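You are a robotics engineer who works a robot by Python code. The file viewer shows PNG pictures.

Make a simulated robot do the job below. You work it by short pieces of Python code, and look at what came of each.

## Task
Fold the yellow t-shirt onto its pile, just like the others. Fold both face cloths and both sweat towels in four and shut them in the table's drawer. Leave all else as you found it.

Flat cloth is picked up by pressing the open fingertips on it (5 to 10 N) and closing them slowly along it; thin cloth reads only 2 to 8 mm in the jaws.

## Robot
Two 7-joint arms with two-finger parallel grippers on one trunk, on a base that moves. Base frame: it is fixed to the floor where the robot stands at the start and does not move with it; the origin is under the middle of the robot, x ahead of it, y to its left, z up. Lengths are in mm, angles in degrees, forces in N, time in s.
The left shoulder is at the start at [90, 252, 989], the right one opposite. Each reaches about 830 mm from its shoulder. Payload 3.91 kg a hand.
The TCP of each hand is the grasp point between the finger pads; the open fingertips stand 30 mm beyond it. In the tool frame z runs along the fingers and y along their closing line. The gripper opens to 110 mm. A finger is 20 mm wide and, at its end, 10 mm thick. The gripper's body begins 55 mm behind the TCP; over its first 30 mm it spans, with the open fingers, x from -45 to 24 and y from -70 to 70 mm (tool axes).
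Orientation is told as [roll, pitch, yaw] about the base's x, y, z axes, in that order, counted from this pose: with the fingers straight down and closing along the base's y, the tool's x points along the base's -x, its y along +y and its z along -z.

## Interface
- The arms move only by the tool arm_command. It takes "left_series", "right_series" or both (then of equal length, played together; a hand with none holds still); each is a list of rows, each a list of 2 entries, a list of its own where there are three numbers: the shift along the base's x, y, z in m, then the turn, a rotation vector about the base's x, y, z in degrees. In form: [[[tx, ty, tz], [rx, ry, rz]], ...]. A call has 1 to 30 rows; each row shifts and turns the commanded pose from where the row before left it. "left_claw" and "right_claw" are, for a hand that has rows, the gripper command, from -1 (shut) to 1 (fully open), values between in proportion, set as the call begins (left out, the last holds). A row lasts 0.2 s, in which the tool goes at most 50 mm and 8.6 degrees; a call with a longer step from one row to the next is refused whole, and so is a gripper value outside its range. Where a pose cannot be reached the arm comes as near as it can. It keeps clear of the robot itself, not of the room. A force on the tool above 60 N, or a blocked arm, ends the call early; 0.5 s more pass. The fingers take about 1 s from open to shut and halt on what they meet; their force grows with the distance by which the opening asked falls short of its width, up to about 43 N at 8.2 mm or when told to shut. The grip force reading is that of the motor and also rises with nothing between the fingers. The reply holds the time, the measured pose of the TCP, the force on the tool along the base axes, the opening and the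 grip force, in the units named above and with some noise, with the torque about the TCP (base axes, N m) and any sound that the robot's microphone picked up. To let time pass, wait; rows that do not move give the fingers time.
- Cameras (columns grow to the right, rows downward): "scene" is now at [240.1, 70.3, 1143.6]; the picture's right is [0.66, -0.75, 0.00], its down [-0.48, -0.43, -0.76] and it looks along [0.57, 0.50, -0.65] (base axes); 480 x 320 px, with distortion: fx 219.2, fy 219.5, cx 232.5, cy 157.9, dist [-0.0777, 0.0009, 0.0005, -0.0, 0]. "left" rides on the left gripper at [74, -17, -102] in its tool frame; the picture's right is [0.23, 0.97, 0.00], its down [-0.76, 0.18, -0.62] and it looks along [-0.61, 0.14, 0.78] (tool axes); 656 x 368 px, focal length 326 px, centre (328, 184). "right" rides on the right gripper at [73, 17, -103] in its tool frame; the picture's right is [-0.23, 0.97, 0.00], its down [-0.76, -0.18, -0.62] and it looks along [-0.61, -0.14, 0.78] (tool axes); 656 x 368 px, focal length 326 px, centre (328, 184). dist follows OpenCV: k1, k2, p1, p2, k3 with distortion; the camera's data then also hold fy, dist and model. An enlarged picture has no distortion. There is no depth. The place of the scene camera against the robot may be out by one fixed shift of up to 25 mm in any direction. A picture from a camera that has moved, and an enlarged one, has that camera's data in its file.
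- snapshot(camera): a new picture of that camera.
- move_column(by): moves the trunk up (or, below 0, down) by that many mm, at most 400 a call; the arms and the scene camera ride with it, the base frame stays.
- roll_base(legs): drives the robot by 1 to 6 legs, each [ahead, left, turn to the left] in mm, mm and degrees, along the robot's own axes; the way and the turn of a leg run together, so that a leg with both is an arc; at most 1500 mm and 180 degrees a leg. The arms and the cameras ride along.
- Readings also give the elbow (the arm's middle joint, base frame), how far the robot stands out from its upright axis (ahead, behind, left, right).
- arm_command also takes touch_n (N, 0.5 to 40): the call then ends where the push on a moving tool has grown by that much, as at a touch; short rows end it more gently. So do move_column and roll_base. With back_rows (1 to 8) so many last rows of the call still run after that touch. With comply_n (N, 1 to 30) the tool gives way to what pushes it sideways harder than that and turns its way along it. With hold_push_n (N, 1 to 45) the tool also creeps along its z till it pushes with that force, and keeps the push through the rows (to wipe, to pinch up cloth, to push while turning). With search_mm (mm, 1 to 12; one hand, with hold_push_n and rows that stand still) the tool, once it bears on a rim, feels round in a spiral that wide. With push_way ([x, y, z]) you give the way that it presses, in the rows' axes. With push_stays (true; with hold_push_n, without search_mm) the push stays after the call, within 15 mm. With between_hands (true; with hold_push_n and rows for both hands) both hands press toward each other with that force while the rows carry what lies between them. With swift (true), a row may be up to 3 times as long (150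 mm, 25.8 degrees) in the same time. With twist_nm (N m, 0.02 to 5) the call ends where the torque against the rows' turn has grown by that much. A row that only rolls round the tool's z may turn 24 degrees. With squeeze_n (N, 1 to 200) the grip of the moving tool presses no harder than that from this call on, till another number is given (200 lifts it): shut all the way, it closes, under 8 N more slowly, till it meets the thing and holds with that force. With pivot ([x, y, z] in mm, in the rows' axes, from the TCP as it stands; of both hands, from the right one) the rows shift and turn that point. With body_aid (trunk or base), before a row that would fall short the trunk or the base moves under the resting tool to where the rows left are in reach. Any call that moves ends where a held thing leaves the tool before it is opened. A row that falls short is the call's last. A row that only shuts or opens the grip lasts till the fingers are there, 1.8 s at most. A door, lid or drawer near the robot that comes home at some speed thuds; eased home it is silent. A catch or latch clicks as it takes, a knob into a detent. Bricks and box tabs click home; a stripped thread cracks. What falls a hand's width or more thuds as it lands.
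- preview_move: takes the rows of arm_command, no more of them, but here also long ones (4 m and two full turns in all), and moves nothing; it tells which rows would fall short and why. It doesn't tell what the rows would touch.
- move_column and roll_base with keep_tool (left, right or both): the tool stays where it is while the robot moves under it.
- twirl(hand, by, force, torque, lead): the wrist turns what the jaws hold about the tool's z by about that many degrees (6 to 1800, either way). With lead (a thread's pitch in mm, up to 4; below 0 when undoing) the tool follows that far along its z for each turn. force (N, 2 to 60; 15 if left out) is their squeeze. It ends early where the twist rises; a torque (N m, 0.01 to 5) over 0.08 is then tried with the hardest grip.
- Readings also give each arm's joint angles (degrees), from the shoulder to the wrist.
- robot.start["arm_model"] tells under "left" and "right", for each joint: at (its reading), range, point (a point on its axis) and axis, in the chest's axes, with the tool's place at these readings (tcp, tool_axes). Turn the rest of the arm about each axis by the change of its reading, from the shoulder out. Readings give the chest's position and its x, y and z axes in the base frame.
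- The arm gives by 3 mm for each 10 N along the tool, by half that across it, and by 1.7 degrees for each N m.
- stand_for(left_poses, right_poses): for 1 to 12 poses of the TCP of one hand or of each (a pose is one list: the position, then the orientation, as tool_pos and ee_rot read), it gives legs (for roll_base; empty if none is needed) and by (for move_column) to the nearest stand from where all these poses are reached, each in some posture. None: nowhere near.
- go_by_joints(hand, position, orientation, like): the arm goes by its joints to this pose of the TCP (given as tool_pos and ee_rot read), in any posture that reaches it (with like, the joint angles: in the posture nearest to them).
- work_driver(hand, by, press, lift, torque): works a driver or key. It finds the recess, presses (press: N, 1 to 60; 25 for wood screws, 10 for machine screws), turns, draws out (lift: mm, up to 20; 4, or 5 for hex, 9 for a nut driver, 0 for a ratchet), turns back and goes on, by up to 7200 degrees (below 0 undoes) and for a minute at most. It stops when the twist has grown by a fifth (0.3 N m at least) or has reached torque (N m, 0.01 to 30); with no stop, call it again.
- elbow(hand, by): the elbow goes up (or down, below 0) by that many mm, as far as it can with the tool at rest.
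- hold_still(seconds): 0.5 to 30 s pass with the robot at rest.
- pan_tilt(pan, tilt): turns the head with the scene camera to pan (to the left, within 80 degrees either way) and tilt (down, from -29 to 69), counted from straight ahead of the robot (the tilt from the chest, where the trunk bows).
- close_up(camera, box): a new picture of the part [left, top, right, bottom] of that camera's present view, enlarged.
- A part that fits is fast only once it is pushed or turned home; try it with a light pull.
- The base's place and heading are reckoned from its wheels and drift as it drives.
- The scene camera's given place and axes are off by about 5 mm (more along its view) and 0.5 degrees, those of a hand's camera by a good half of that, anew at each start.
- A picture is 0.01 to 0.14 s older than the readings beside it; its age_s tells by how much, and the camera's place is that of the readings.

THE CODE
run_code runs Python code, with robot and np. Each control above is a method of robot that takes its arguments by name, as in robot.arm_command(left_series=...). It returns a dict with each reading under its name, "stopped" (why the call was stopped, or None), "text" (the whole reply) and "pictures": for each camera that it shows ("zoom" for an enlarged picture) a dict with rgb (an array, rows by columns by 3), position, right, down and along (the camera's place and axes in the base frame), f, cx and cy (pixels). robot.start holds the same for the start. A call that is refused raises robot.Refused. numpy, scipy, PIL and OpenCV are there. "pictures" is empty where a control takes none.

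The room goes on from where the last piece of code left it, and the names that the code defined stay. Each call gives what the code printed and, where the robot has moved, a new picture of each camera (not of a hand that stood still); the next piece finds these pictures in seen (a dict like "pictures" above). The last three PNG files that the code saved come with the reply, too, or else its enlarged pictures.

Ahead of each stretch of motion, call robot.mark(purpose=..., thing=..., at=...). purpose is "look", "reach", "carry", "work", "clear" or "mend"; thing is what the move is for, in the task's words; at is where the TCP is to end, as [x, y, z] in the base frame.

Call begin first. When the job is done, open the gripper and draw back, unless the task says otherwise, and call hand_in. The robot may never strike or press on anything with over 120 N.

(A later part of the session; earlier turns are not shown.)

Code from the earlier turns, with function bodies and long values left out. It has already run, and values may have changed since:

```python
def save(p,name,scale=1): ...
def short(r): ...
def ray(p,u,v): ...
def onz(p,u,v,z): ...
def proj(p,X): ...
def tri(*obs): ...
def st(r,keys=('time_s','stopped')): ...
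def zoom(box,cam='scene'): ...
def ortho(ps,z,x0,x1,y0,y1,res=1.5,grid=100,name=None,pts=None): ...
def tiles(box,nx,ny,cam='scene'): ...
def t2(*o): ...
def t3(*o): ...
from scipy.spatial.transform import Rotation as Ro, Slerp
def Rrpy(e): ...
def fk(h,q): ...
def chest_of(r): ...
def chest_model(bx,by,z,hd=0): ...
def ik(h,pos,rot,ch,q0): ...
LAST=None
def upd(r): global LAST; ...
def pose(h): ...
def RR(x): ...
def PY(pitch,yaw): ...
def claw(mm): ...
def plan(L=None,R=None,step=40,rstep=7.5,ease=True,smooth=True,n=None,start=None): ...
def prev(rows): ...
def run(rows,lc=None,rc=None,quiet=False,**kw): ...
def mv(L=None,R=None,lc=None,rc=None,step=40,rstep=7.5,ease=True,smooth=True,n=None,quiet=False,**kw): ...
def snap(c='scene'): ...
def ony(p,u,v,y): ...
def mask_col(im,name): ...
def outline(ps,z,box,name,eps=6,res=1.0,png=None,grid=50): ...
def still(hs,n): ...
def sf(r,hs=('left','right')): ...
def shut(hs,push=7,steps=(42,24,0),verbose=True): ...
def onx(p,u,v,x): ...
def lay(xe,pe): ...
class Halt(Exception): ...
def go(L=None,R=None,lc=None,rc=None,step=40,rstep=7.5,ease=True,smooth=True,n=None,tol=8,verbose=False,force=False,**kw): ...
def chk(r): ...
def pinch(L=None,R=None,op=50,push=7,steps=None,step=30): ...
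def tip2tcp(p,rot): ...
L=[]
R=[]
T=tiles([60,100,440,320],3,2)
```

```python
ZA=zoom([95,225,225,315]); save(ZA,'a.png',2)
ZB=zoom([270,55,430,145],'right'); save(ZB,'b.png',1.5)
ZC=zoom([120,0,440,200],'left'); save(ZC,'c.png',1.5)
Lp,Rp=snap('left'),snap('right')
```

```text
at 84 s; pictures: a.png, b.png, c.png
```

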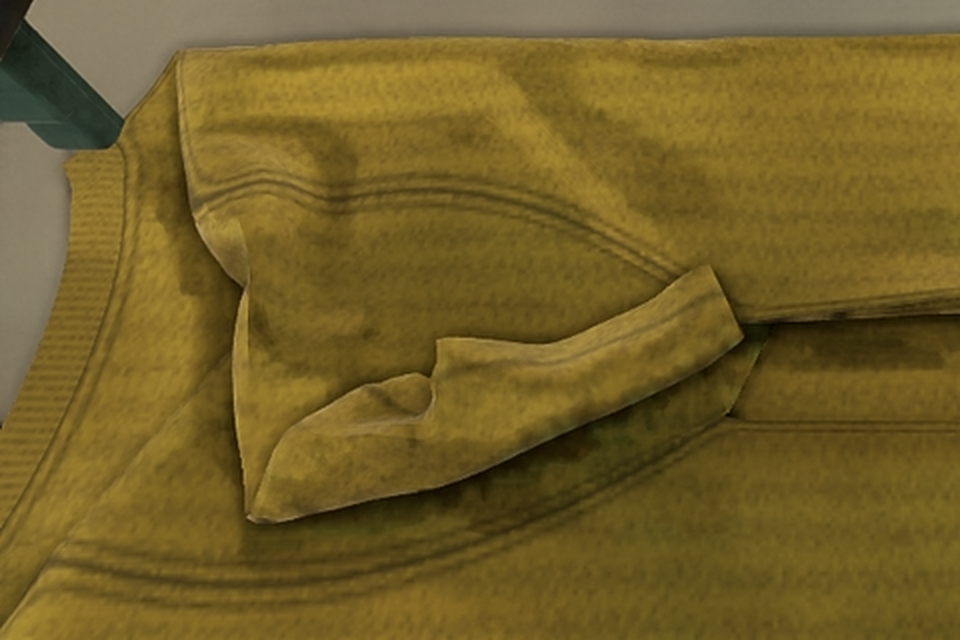

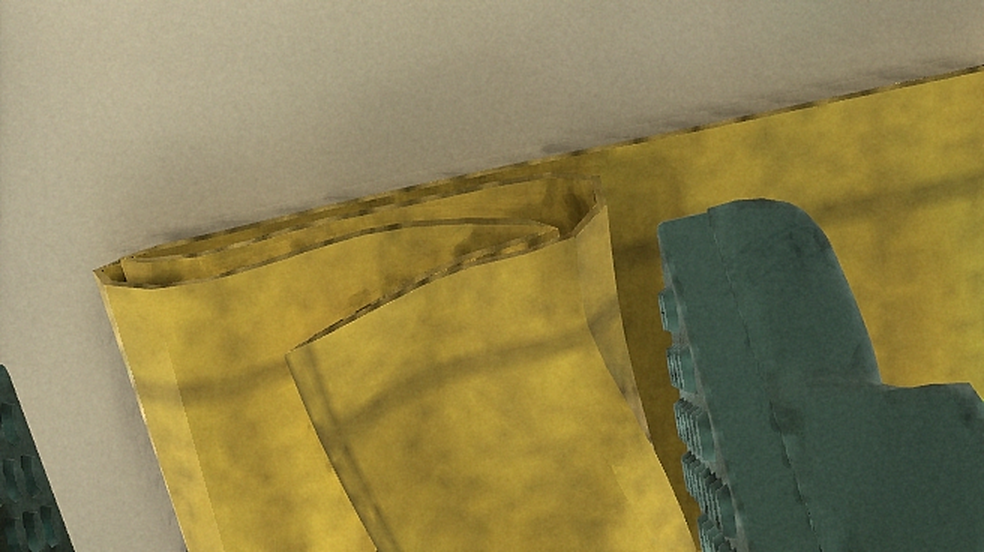

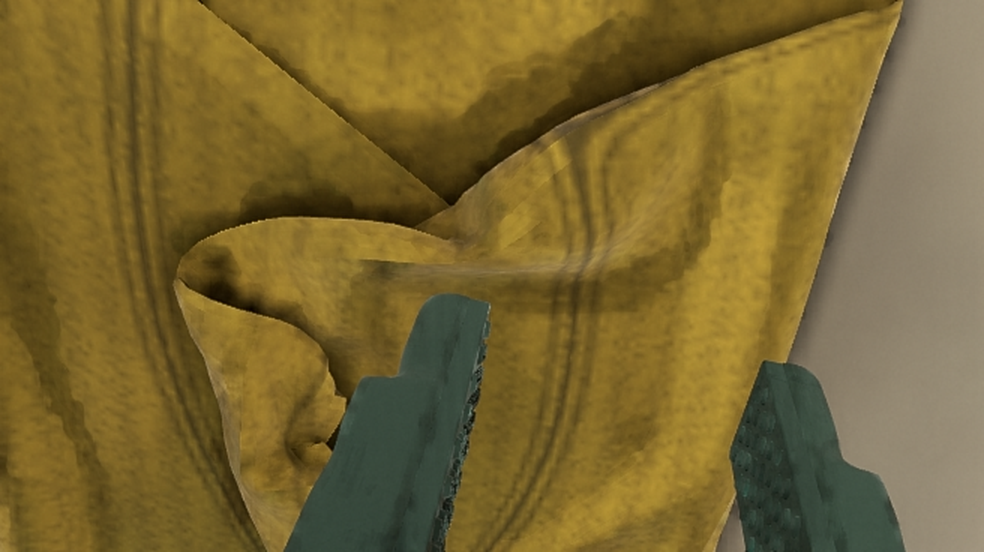

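```python
ZD=zoom([300,215,375,265]); save(ZD,'a.png',2)
print('sleeve: shoulder fold',t3((ZA,179,50,2),(ZC,900,2,1.5)))
print('sleeve: curl corner',t3((ZA,250,518,2),(ZC,177,279,1.5)))
print('sleeve: seam end',t3((ZA,196,213,2),(ZC,560,128,1.5)))
print('sleeve: tip',t3((ZA,425,375,2),(ZC,345,400,1.5)))
print('sleeve: notch',t3((ZA,245,288,2),(ZC,455,243,1.5)))
```

```text
sleeve: shoulder fold (array([935.8, 400.1, 812.8]), [1.7, 1.7])
sleeve: curl corner (array([768.1, 298.6, 827.3]), [1.5, 1.5])
sleeve: seam end (array([863.5, 358.2, 826.6]), [1.6, 1.6])
sleeve: tip (array([812.3, 258.9, 812.7]), [1.2, 1.2])
sleeve: notch (array([839.2, 326.5, 829.3]), [1.9, 1.9])
at 84 s; pictures: a.png
```

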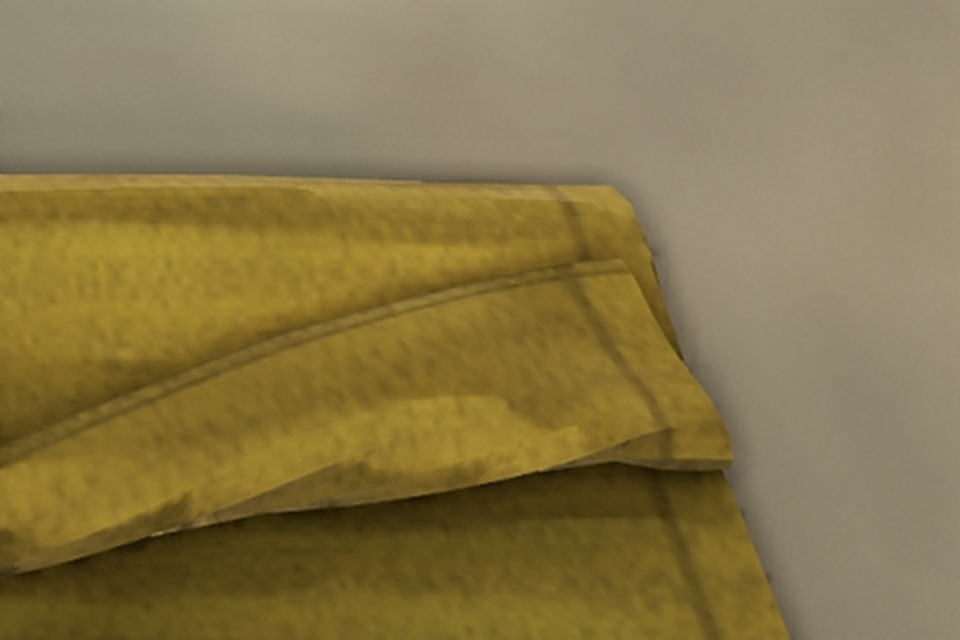

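```python
robot.mark(purpose='mend',thing='yellow t-shirt',at=[700,245,860])
off=np.array([32,0,-43.6])
def E(x,y,z): return np.array([x,y,z])-off
rl=PY(20,-90); rr=PY(20,90)
go(L=[(E(858,255,850),rl),(E(850,245,813),rl)],R=[(E(936,-245,850),rr),(E(930,-238,808),rr)],lc=90,rc=90,step=35)
ZB=zoom([200,30,480,190],'right'); save(ZB,'b.png',1.3)
ZC=zoom([300,60,580,220],'left'); save(ZC,'c.png',1.3)
ZB=zoom([90,50,370,210],'right'); save(ZB,'b.png',1.3)
```

```text
t=86.0 stop=None l: p=[817.7, 244.3, 856.5] F=[0.3, -0.4, 0.0] o=90.0 gf=0.0 | r: p=[897.5, -237.9, 852.0] F=[0.3, -0.6, 0.8] o=89.5 gf=0.1
at 86 s; pictures: scene, right, left, c.png, b.png
```

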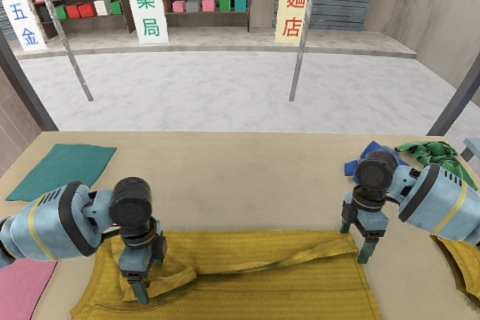

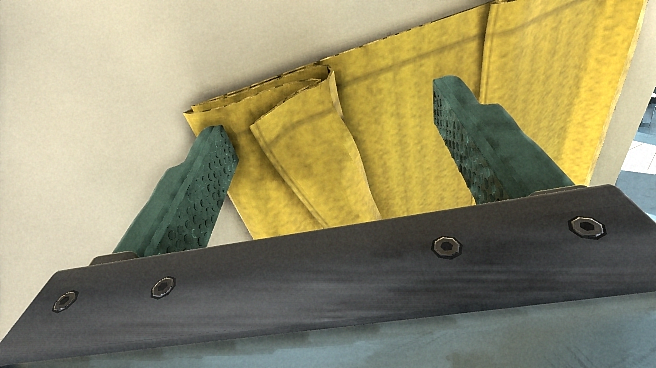

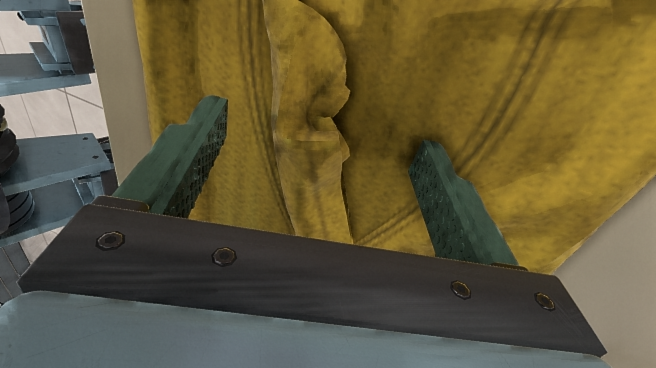

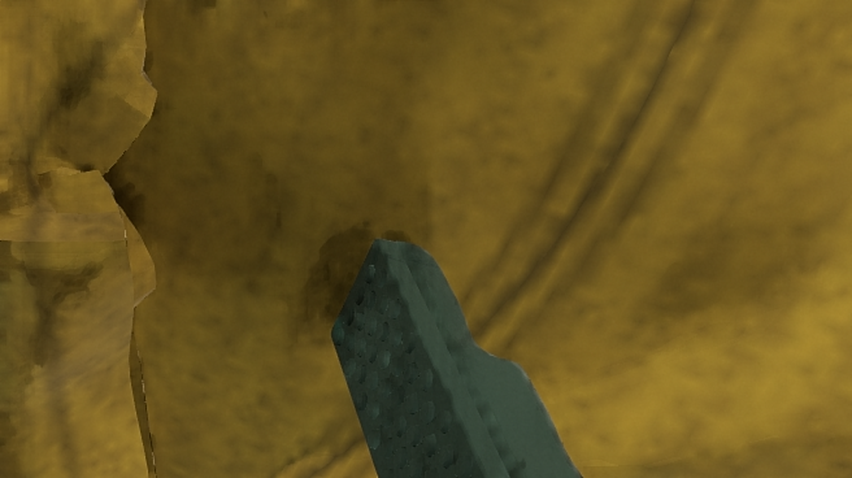

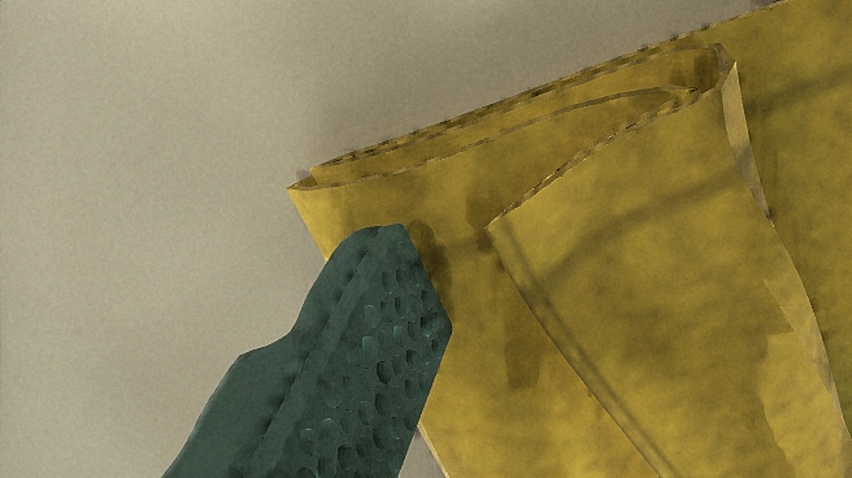

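```python
go(L=[(E(830,245,814),rl),(E(775,247,814),rl),(E(722,255,817),rl)],R=[(E(918,-238,810.5),rr),(E(875,-238,810.5),rr),(E(828,-238,811),rr)],step=18)
T=tiles([60,100,440,320],3,2)
ortho(T,806,620,1120,-400,550,res=1.0,grid=50,name='a.png')
```

```text
t=88.3 stop=None l: p=[689.8, 255.4, 861.2] F=[0.7, -0.6, -0.4] o=90.0 gf=0.1 | r: p=[796.4, -238.1, 854.1] F=[0.5, -0.2, 0.5] o=89.6 gf=0.1
at 88 s; pictures: scene, right, left, a.png
```

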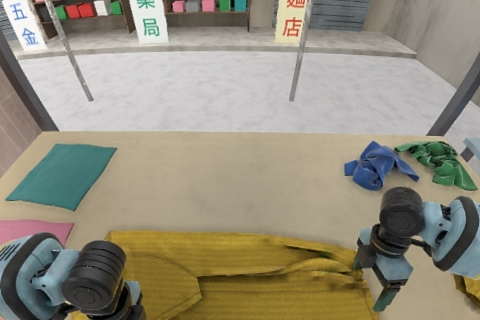

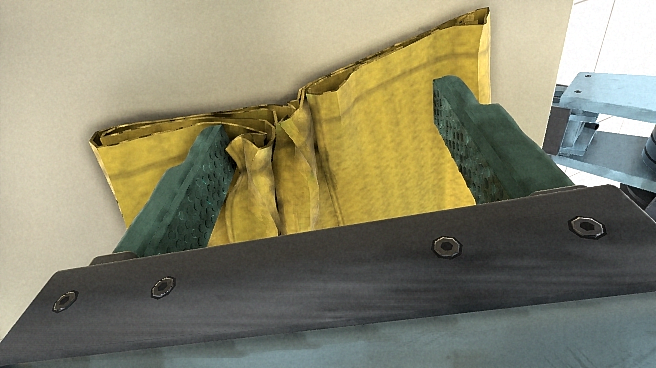

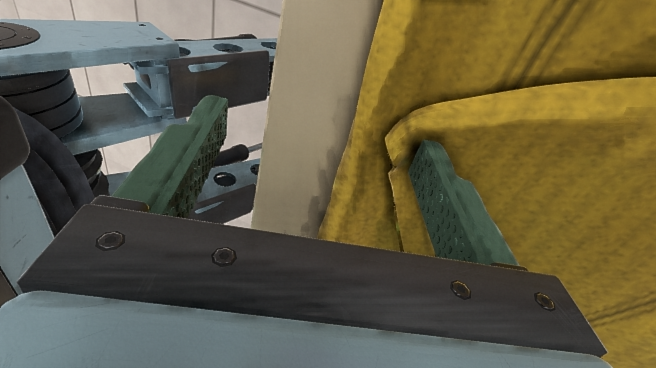

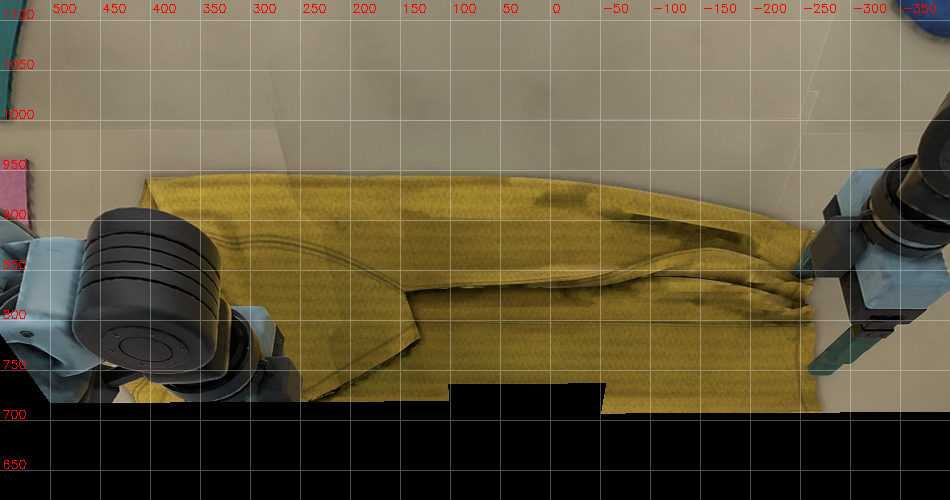

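```python
go(L=[([692,268,885],PY(30,-90)),([780,330,930],PY(20,-90))],step=35)
robot.mark(purpose='mend',thing='yellow t-shirt',at=[860,-240,850])
p,_=pose('right')
go(R=[(p+[12,-3,6],None),(p+[25,-5,6],None)],n=2)
r=upd(robot.arm_command(right_series=[[[0,0,-0.004],[0,0,0]]]*4,touch_n=2)); sf(r)
ZB=zoom([60,30,380,230],'right'); save(ZB,'b.png',1.3)
```

```text
t=89.9 stop=None l: p=[780.3, 330.6, 929.7] F=[0.5, -0.4, -0.4] o=90.0 gf=0.0 | r: p=[796.4, -238.1, 854.1] F=[0.3, 0.0, 0.4] o=89.6 gf=0.4
t=90.8 stop=None l: p=[779.8, 330.3, 929.5] F=[0.5, -0.3, -0.5] o=90.0 gf=0.1 | r: p=[821.1, -243.3, 860.0] F=[0.4, -0.5, 0.4] o=89.6 gf=0.1
t=92.1 stop=stopped in row 4 (right hand): the force on the tool changed by as much as was asked; the commanded pose now lies on the row's line, as far along as the tool got l: p=[779.7, 330.1, 929.3] F=[0.3, -0.7, -0.5] o=90.0 gf=0.1 | r: p=[821.2, -243.3, 851.7] F=[0.0, -0.4, 1.7] o=89.5 gf=0.0
at 92 s; pictures: scene, right, left, b.png
```

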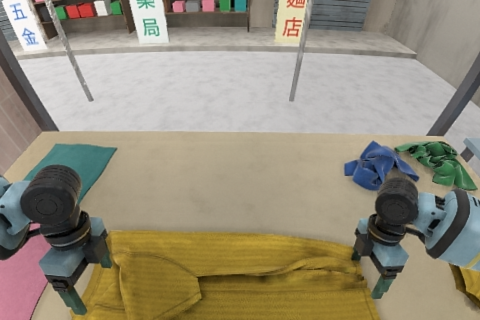

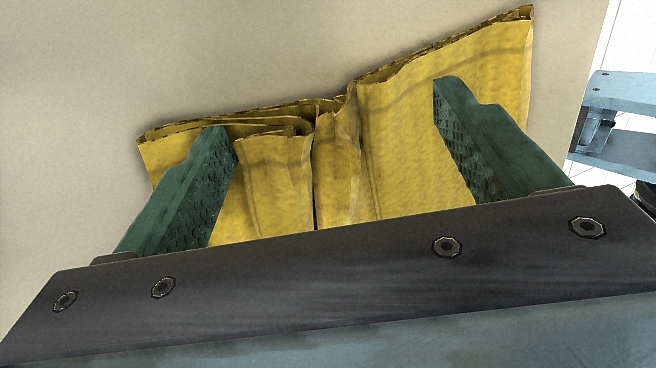

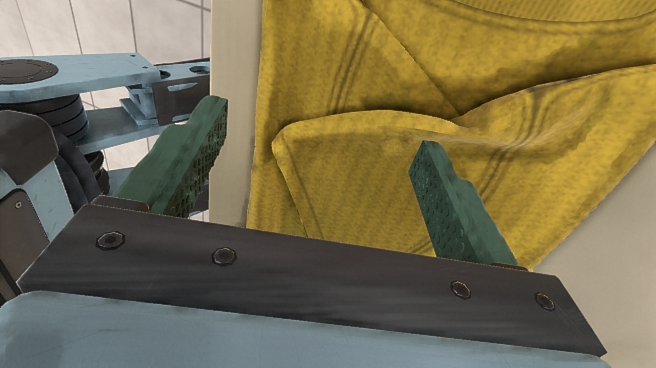

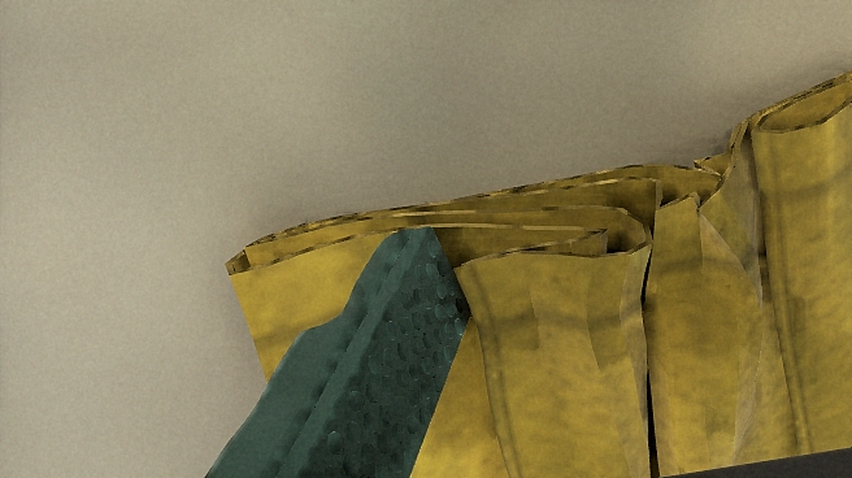

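```python
p,_=pose('right')
go(R=[(p+[60,-4,-0.5],None)],step=14)
ZB=zoom([60,0,560,280],'right'); save(ZB,'b.png',1.3)
T=tiles([60,100,440,320],3,2)
ortho(T,806,620,1120,-400,550,res=1.0,grid=50,name='a.png')
```

```text
t=93.6 stop=None l: p=[779.9, 330.2, 929.4] F=[0.4, -0.7, -0.5] o=90.0 gf=0.0 | r: p=[881.1, -246.9, 851.5] F=[-1.0, 0.0, 1.9] o=89.5 gf=0.1
at 94 s; pictures: scene, right, b.png, a.png
```

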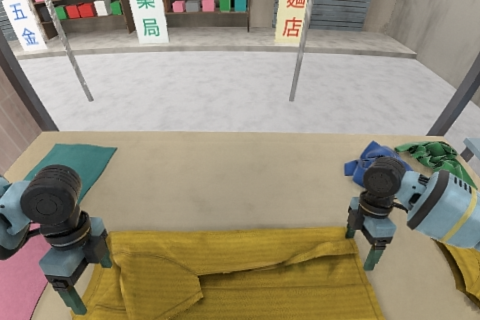

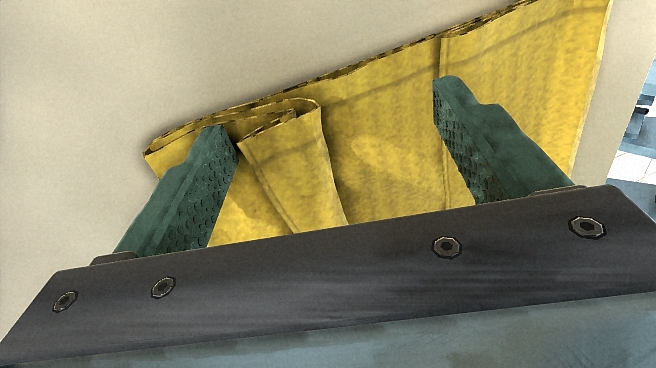

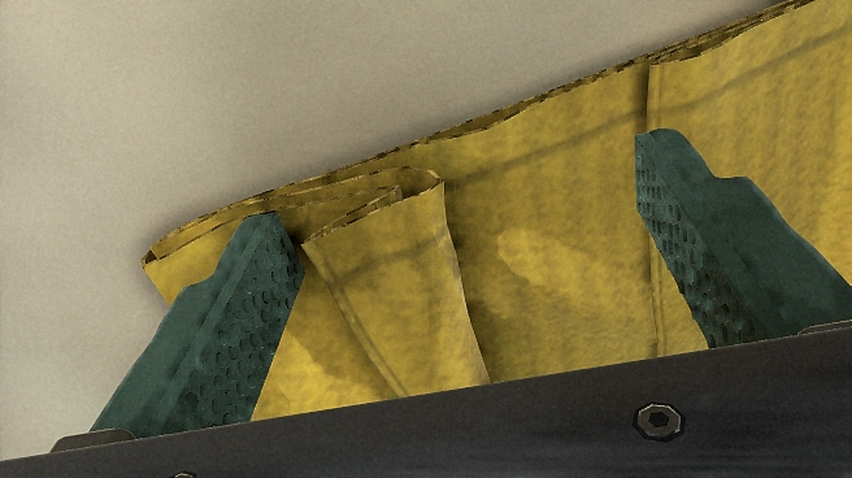

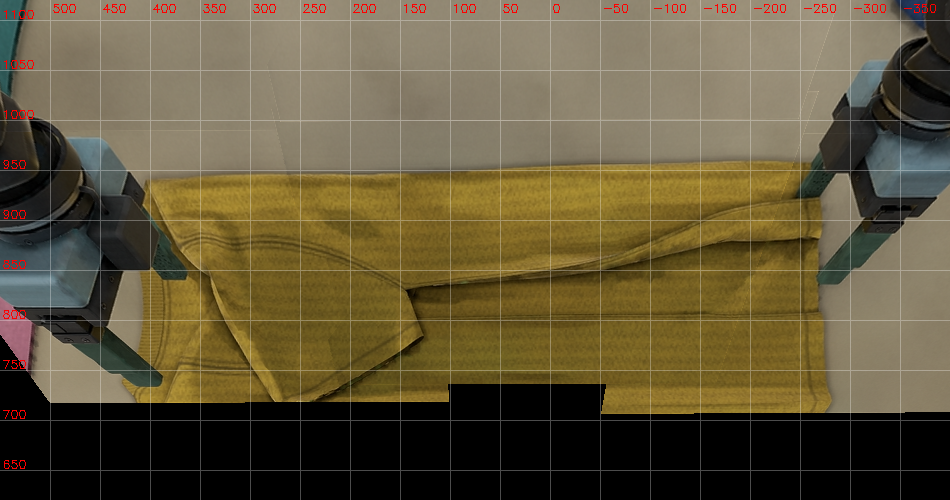

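```python
go(R=[(E(912,-240,812),rr),(E(901,-236,815),rr),(E(887,-236,827),rr),(E(866,-236,832),rr),(E(843,-236,827),rr),(E(822,-236,824),rr)],step=13)
ZB=zoom([60,0,560,280],'right'); save(ZB,'b.png',1.3)
T=tiles([60,100,440,320],3,2)
ortho(T,806,620,1120,-400,550,res=1.0,grid=50,name='a.png')
```

```text
t=96.0 stop=None l: p=[779.9, 330.1, 929.4] F=[0.4, -0.6, -0.4] o=90.0 gf=0.1 | r: p=[790.7, -236.7, 867.3] F=[0.3, -0.4, 0.0] o=89.6 gf=0.1
at 96 s; pictures: scene, right, b.png, a.png
```

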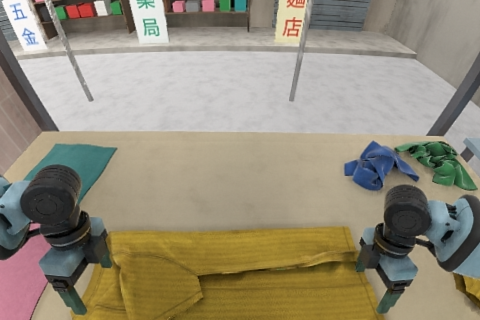

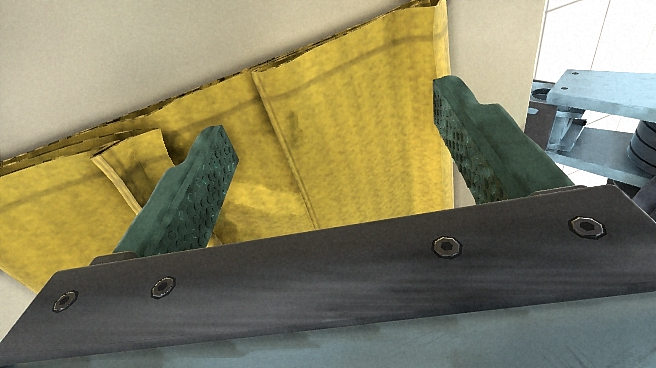

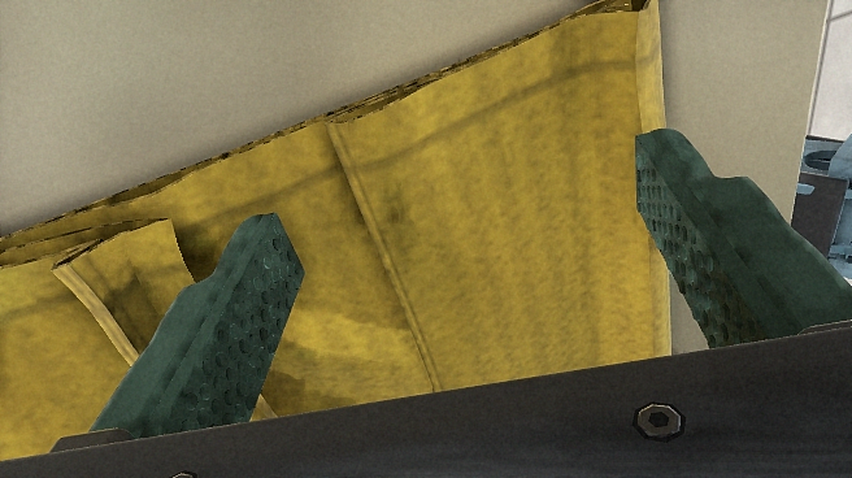

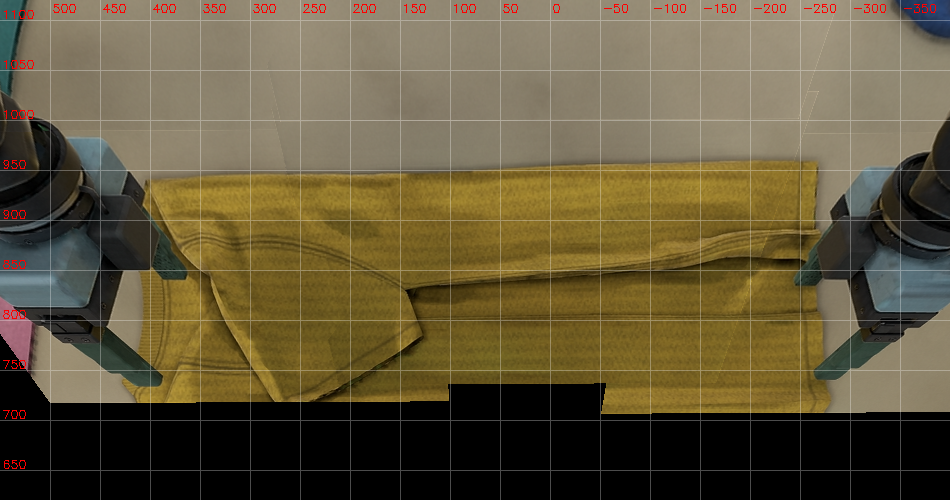

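```python
def RY(roll,yaw,pitch=0):
    return Ro.from_euler('x',roll,degrees=True)*Ro.from_euler('y',pitch,degrees=True)*Ro.from_euler('z',yaw,degrees=True)
def rel(p,b):  # pose planned for base at b, expressed for the present stand
    c=np.array(LAST['robot x, y, heading'][:2]); return [p[0]-b[0]+c[0],p[1]-b[1]+c[1],p[2]]
print(RY(-50,0).apply([0,0,-1]))
b0=(430,-150); b1=(430,300)
L=[(rel([915,-240,930],b0),RY(0,-175)),(rel([915,-240,833],b0),RY(0,-180)),(rel([915,-140,1050],b0),RY(-15,-180)),(rel([915,400,850],b1),RY(-45,-180))]
R=[(rel([735,-240,930],b0),RY(0,0)),(rel([735,-240,833],b0),RY(0,0)),(rel([735,-140,1050],b0),RY(-15,0)),(rel([735,400,850],b1),RY(-45,0))]
for k in (1,2,3,4): prev(plan(L=L[:k],R=R[:k]))
```

```text
[ 0.         -0.76604444 -0.64278761]
14 rows: every row is in reach
19 rows: every row is in reach
35 rows: every row is in reach
35 rows: right hand would fall short: row 17, 18 (row 17: the arm would meet the robot's body; short by 80.0 mm and 7.0 degrees; no clear posture reaches the last pose from here; it does with the base 0.0 mm ahead and 100.0 to the left; it does with the tool turned by [21.0, 15.0, -15.0] degrees about the base axes; with body_aid the robot looks for a place from which the rows are in reach)
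at 96 s; pictures: scene
```

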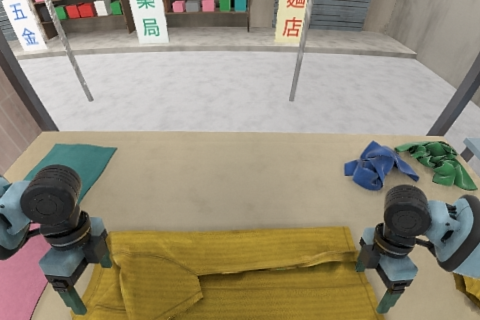

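```python
for b0,b1,ro in (((430,-150),(430,380),-40),((400,-170),(400,360),-40),((380,-200),(380,350),-45),((400,-170),(400,330),-30)):
    L=[(rel([915,-240,930],b0),RY(0,-175)),(rel([915,-240,833],b0),RY(0,-180)),(rel([915,-140,1050],b0),RY(-15,-180)),(rel([915,385,850],b1),RY(ro,-180))]
    R=[(rel([735,-240,930],b0),RY(0,0)),(rel([735,-240,833],b0),RY(0,0)),(rel([735,-140,1050],b0),RY(-15,0)),(rel([735,385,850],b1),RY(ro,0))]
    print(b0,b1,ro); prev(plan(L=L,R=R))
```

```text
(430, -150) (430, 380) -40
35 rows: every row is in reach
(400, -170) (400, 360) -40
35 rows: every row is in reach
(380, -200) (380, 350) -45
36 rows: right hand would fall short: row 18 (row 18: the arm would meet the robot's body; short by 10.0 mm and 1.0 degrees; no clear posture reaches the last pose from here; it does with the base 71.0 mm ahead and 71.0 to the left; it does with the tool turned by [11.0, 8.0, -7.0] degrees about the base axes; with body_aid the robot looks for a place from which the rows are in reach)
(400, -170) (400, 330) -30
35 rows: every row is in reach
at 96 s; pictures: scene
```

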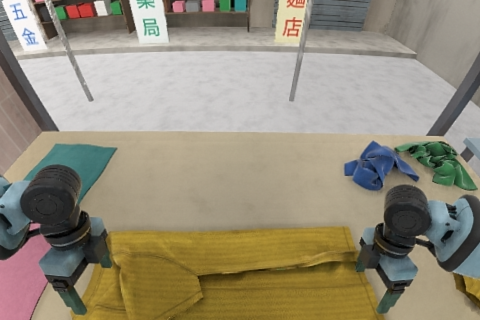

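```python
robot.mark(purpose='reach',thing='yellow t-shirt',at=[915,-240,833])
b0=(420,-150)
go(L=[([880,240,960],RY(0,-120,8)),(rel([915,-235,930],b0),RY(0,-180))],R=[([790,-225,915],RY(0,75,10)),(rel([735,-235,930],b0),RY(0,0))],lc=50,rc=50)
c=LAST['robot x, y, heading']
chk(robot.roll_base(legs=[[b0[0]-c[0],b0[1]-c[1],-c[2]]]))
Lp,Rp=snap('left'),snap('right')
ortho([Lp],804,650,1050,-380,-100,res=0.6,grid=50,name='a.png'); ortho([Rp],804,600,1000,-380,-100,res=0.6,grid=50,name='b.png')
Zp2=zoom([330,190,480,320]); save(Zp2,'c.png',2)
```

```text
t=99.7 stop=None l: p=[988.3, -24.1, 930.7] F=[0.2, 0.1, -0.1] o=50.0 gf=0.0 | r: p=[807.8, -23.5, 929.6] F=[0.3, 0.2, -0.4] o=49.7 gf=0.0
t=102.2 stop=None
left: p=[913.2, -239.4, 930.0] rot=[-0.1, 0.2, 179.6] F=[-0.4, -0.3, 0.0] open=50.0 gf=0.0 j=[94.1, -5.2, -84.7, 65.1, 74.1, -89.8, -110.6] el=[779.0, 38.1, 1128.9]
right: p=[732.9, -237.7, 929.6] rot=[0.1, 0.0, -0.6] F=[0.2, 0.0, 0.0] open=49.7 gf=0.1 j=[82.5, 29.6, -82.0, 128.6, 69.1, -99.5, 96.0] el=[734.0, -543.9, 1079.1]
base=[423.7, -151.0, -0.3] chest=[440.5, -152.3, 1214.0] cx=[0.9488, -0.0028, -0.3158] trav=[-463.0, 51.0] out=[590.0, 280.0, 310.0, 460.0] head=[0.0, 45.0]
stops so far: 1, the hardest at 77 N
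at 102 s; pictures: scene, right, left, a.png, b.png, c.png
```

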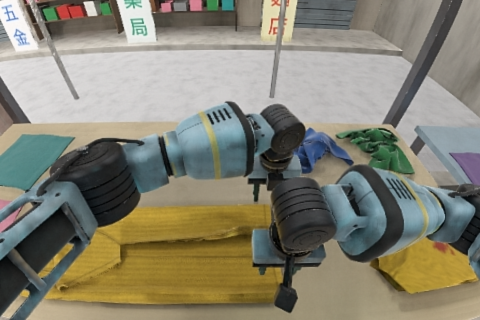

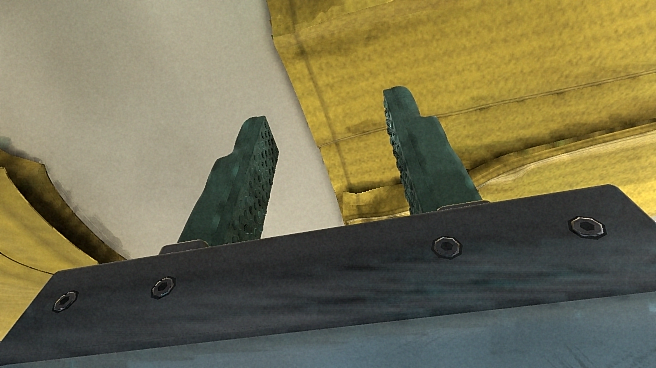

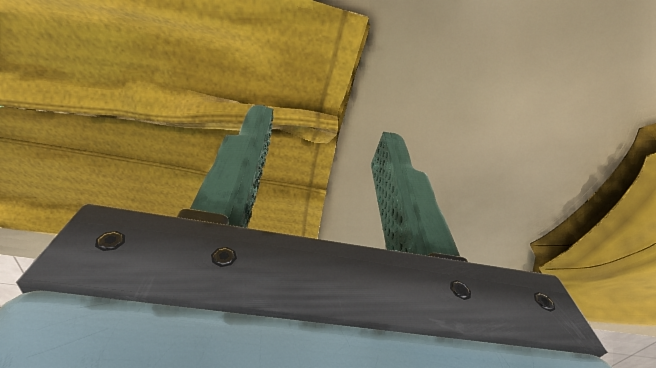

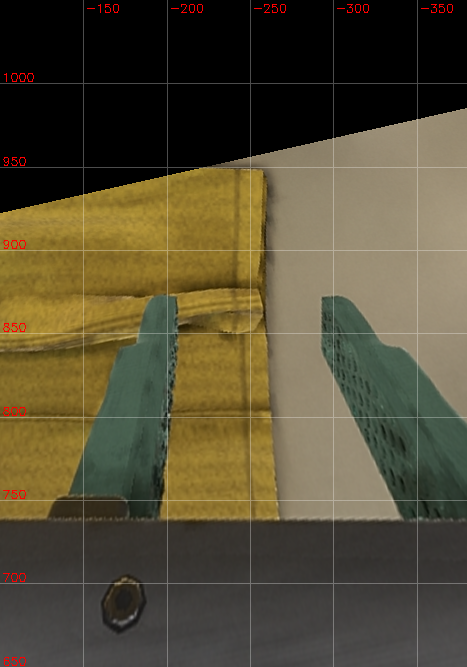

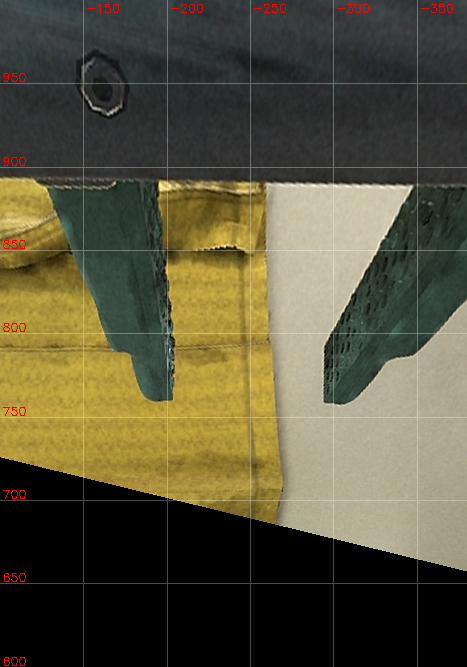

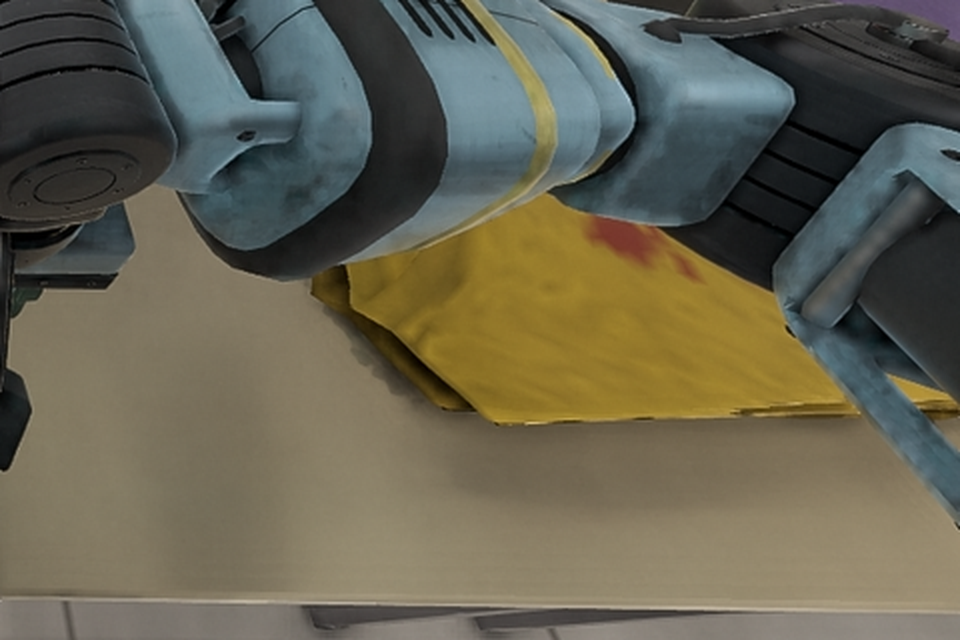

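```python
pinch(L=[([913,-226,844],RY(0,-180))],R=[([728,-234,843],RY(0,0))],op=52)
T=tiles([0,180,360,320],3,1)
ortho(T,805,600,1100,-400,550,res=1.0,grid=50,name='a.png')
save(zoom([200,40,460,200],'left'),'b.png',1.2); save(zoom([200,30,460,190],'right'),'c.png',1.2)
```

```text
t=103.8 stop=None l: p=[913.1, -226.6, 843.5] F=[0.2, -0.4, 0.1] o=50.0 gf=0.0 | r: p=[727.7, -234.8, 842.5] F=[0.6, -0.1, -0.2] o=51.7 gf=0.0
t=105.5 stop=None l: p=[912.7, -227.1, 835.4] F=[0.0, -0.2, 5.7] o=50.0 gf=0.9 | r: p=[727.8, -234.4, 835.3] F=[-0.1, -0.8, 7.8] o=51.7 gf=0.0
t=108.9 stop=None l: p=[913.2, -226.9, 835.2] F=[-0.3, 1.3, 6.8] o=5.2 gf=43.1 | r: p=[727.8, -234.2, 835.5] F=[0.5, 0.0, 6.7] o=6.8 gf=35.1
at 109 s; pictures: scene, right, left, a.png, b.png, c.png
```

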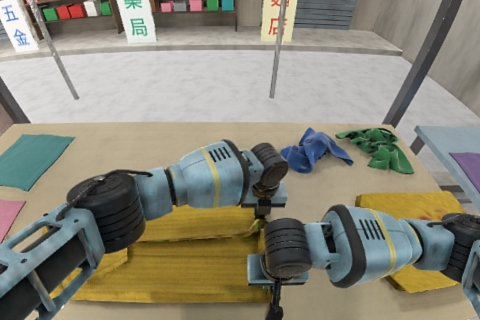

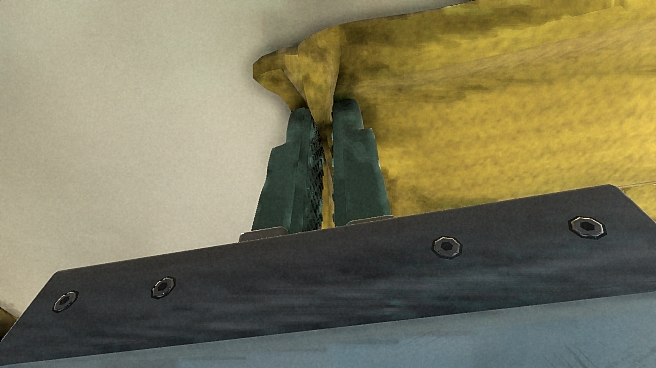

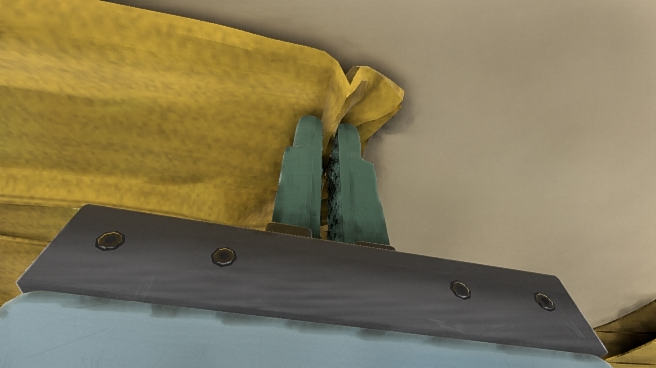

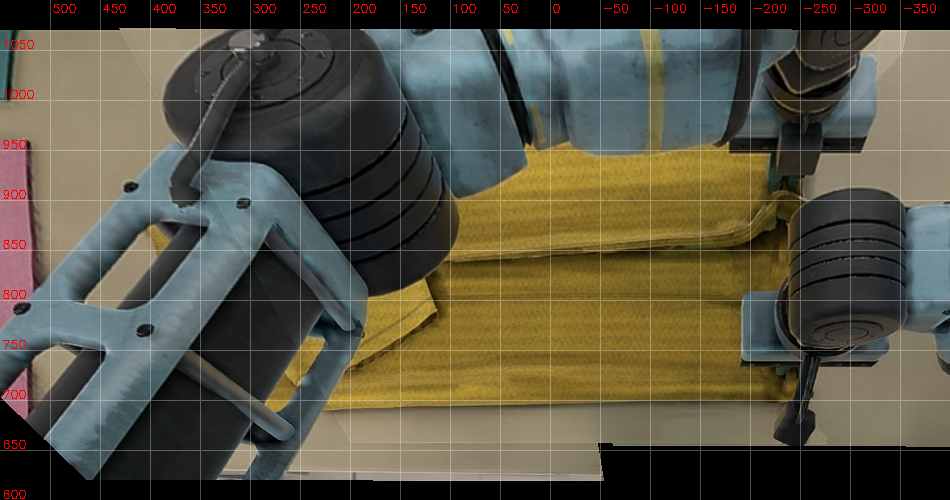

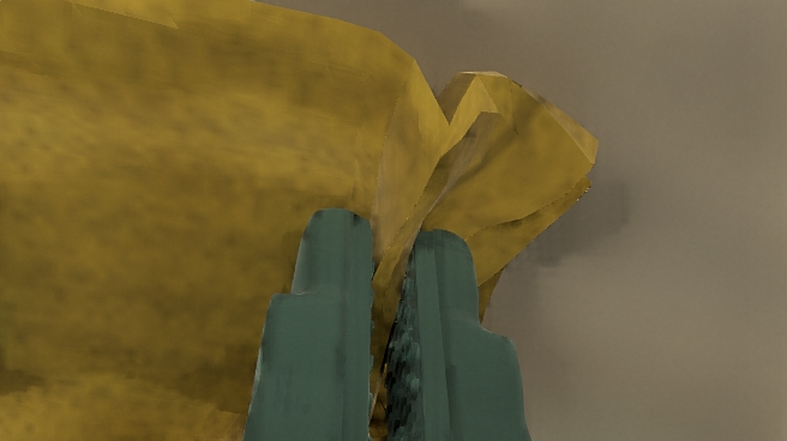

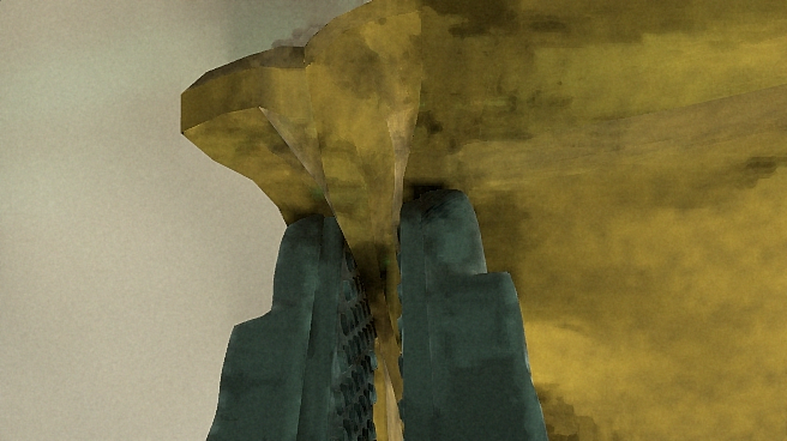

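```python
robot.mark(purpose='work',thing='yellow t-shirt',at=[903,345,850])
def tand(y,z,ro,xl=913,xr=728,yl=0,yr=0):
    a=RY(ro,-180); b=RY(ro,0)
    return (tip2tcp([xl,y+yl,z],a),a),(tip2tcp([xr,y+yr,z],b),b)
W=[tand(-222,845,-2,914,727,3,-3),tand(-195,920,-8,912,724,2,-2),tand(-160,978,-15,909,721)]
go(L=[w[0] for w in W],R=[w[1] for w in W],step=30)
S_=snap(); save(S_,'a.png',2)
```

```text
t=111.6 stop=None l: p=[908.6, -151.9, 1003.1] F=[-0.3, 0.0, -0.1] o=5.2 gf=42.5 | r: p=[721.2, -153.1, 1004.4] F=[0.7, -0.2, -0.7] o=6.7 gf=34.4
at 112 s; pictures: scene, right, left, a.png
```

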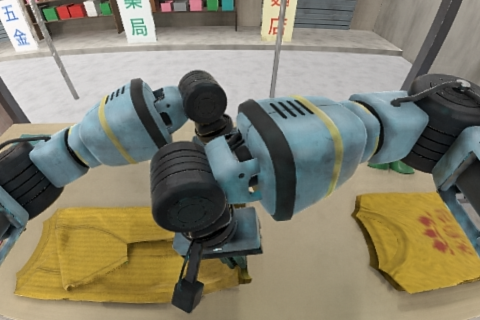

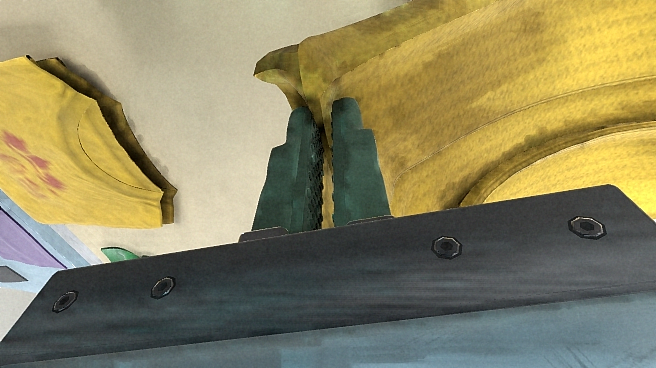

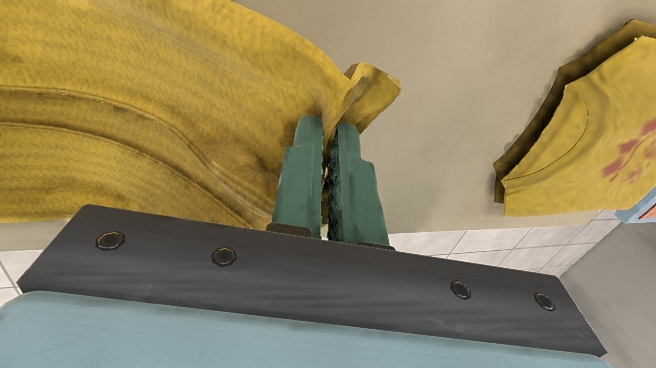

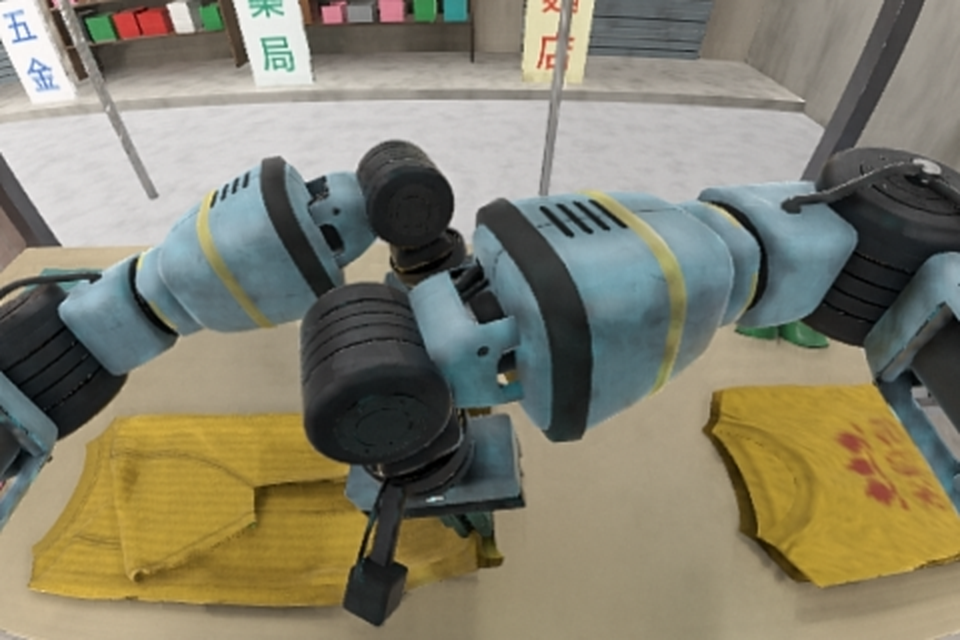

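```python
for n_,uv in dict(sh_far=(120,416),col_far=(88,440),col_near=(33,548),sh_near=(30,590),edge_near=(330,606),edge_far=(290,413)).items(): print(n_,onz(S_,uv[0]/2,uv[1]/2,806).round())
chk(robot.roll_base(legs=[[-4,422,0]]))
S_=snap(); save(S_,'a.png',2)
```

```text
sh_far [938. 382. 806.]
col_far [895. 412. 806.]
col_near [734. 405. 806.]
sh_near [684. 380. 806.]
edge_near [696.  -2. 806.]
edge_far [950. 110. 806.]
t=116.1 stop=None
left: p=[907.3, 268.1, 1003.0] rot=[14.8, 0.1, -179.9] F=[-0.2, -0.2, 0.2] open=5.2 gf=43.6 j=[92.9, 17.5, -72.8, 91.0, 80.1, -88.2, -109.7] el=[775.9, 589.9, 1129.0]
right: p=[720.3, 266.4, 1004.2] rot=[-15.2, 0.5, -0.2] F=[0.6, -0.3, -0.7] open=6.7 gf=35.1 j=[111.1, 4.4, -95.9, 113.5, 95.6, -98.0, 108.9] el=[791.0, 18.1, 1221.0]
base=[418.1, 267.5, -0.5] chest=[439.4, 266.5, 1214.1] cx=[0.949, -0.0034, -0.3152] trav=[-463.0, 51.0] out=[590.0, 280.0, 400.0, 320.0] head=[0.0, 45.0]
stops so far: 1, the hardest at 77 N
at 116 s; pictures: scene, right, left, a.png
```

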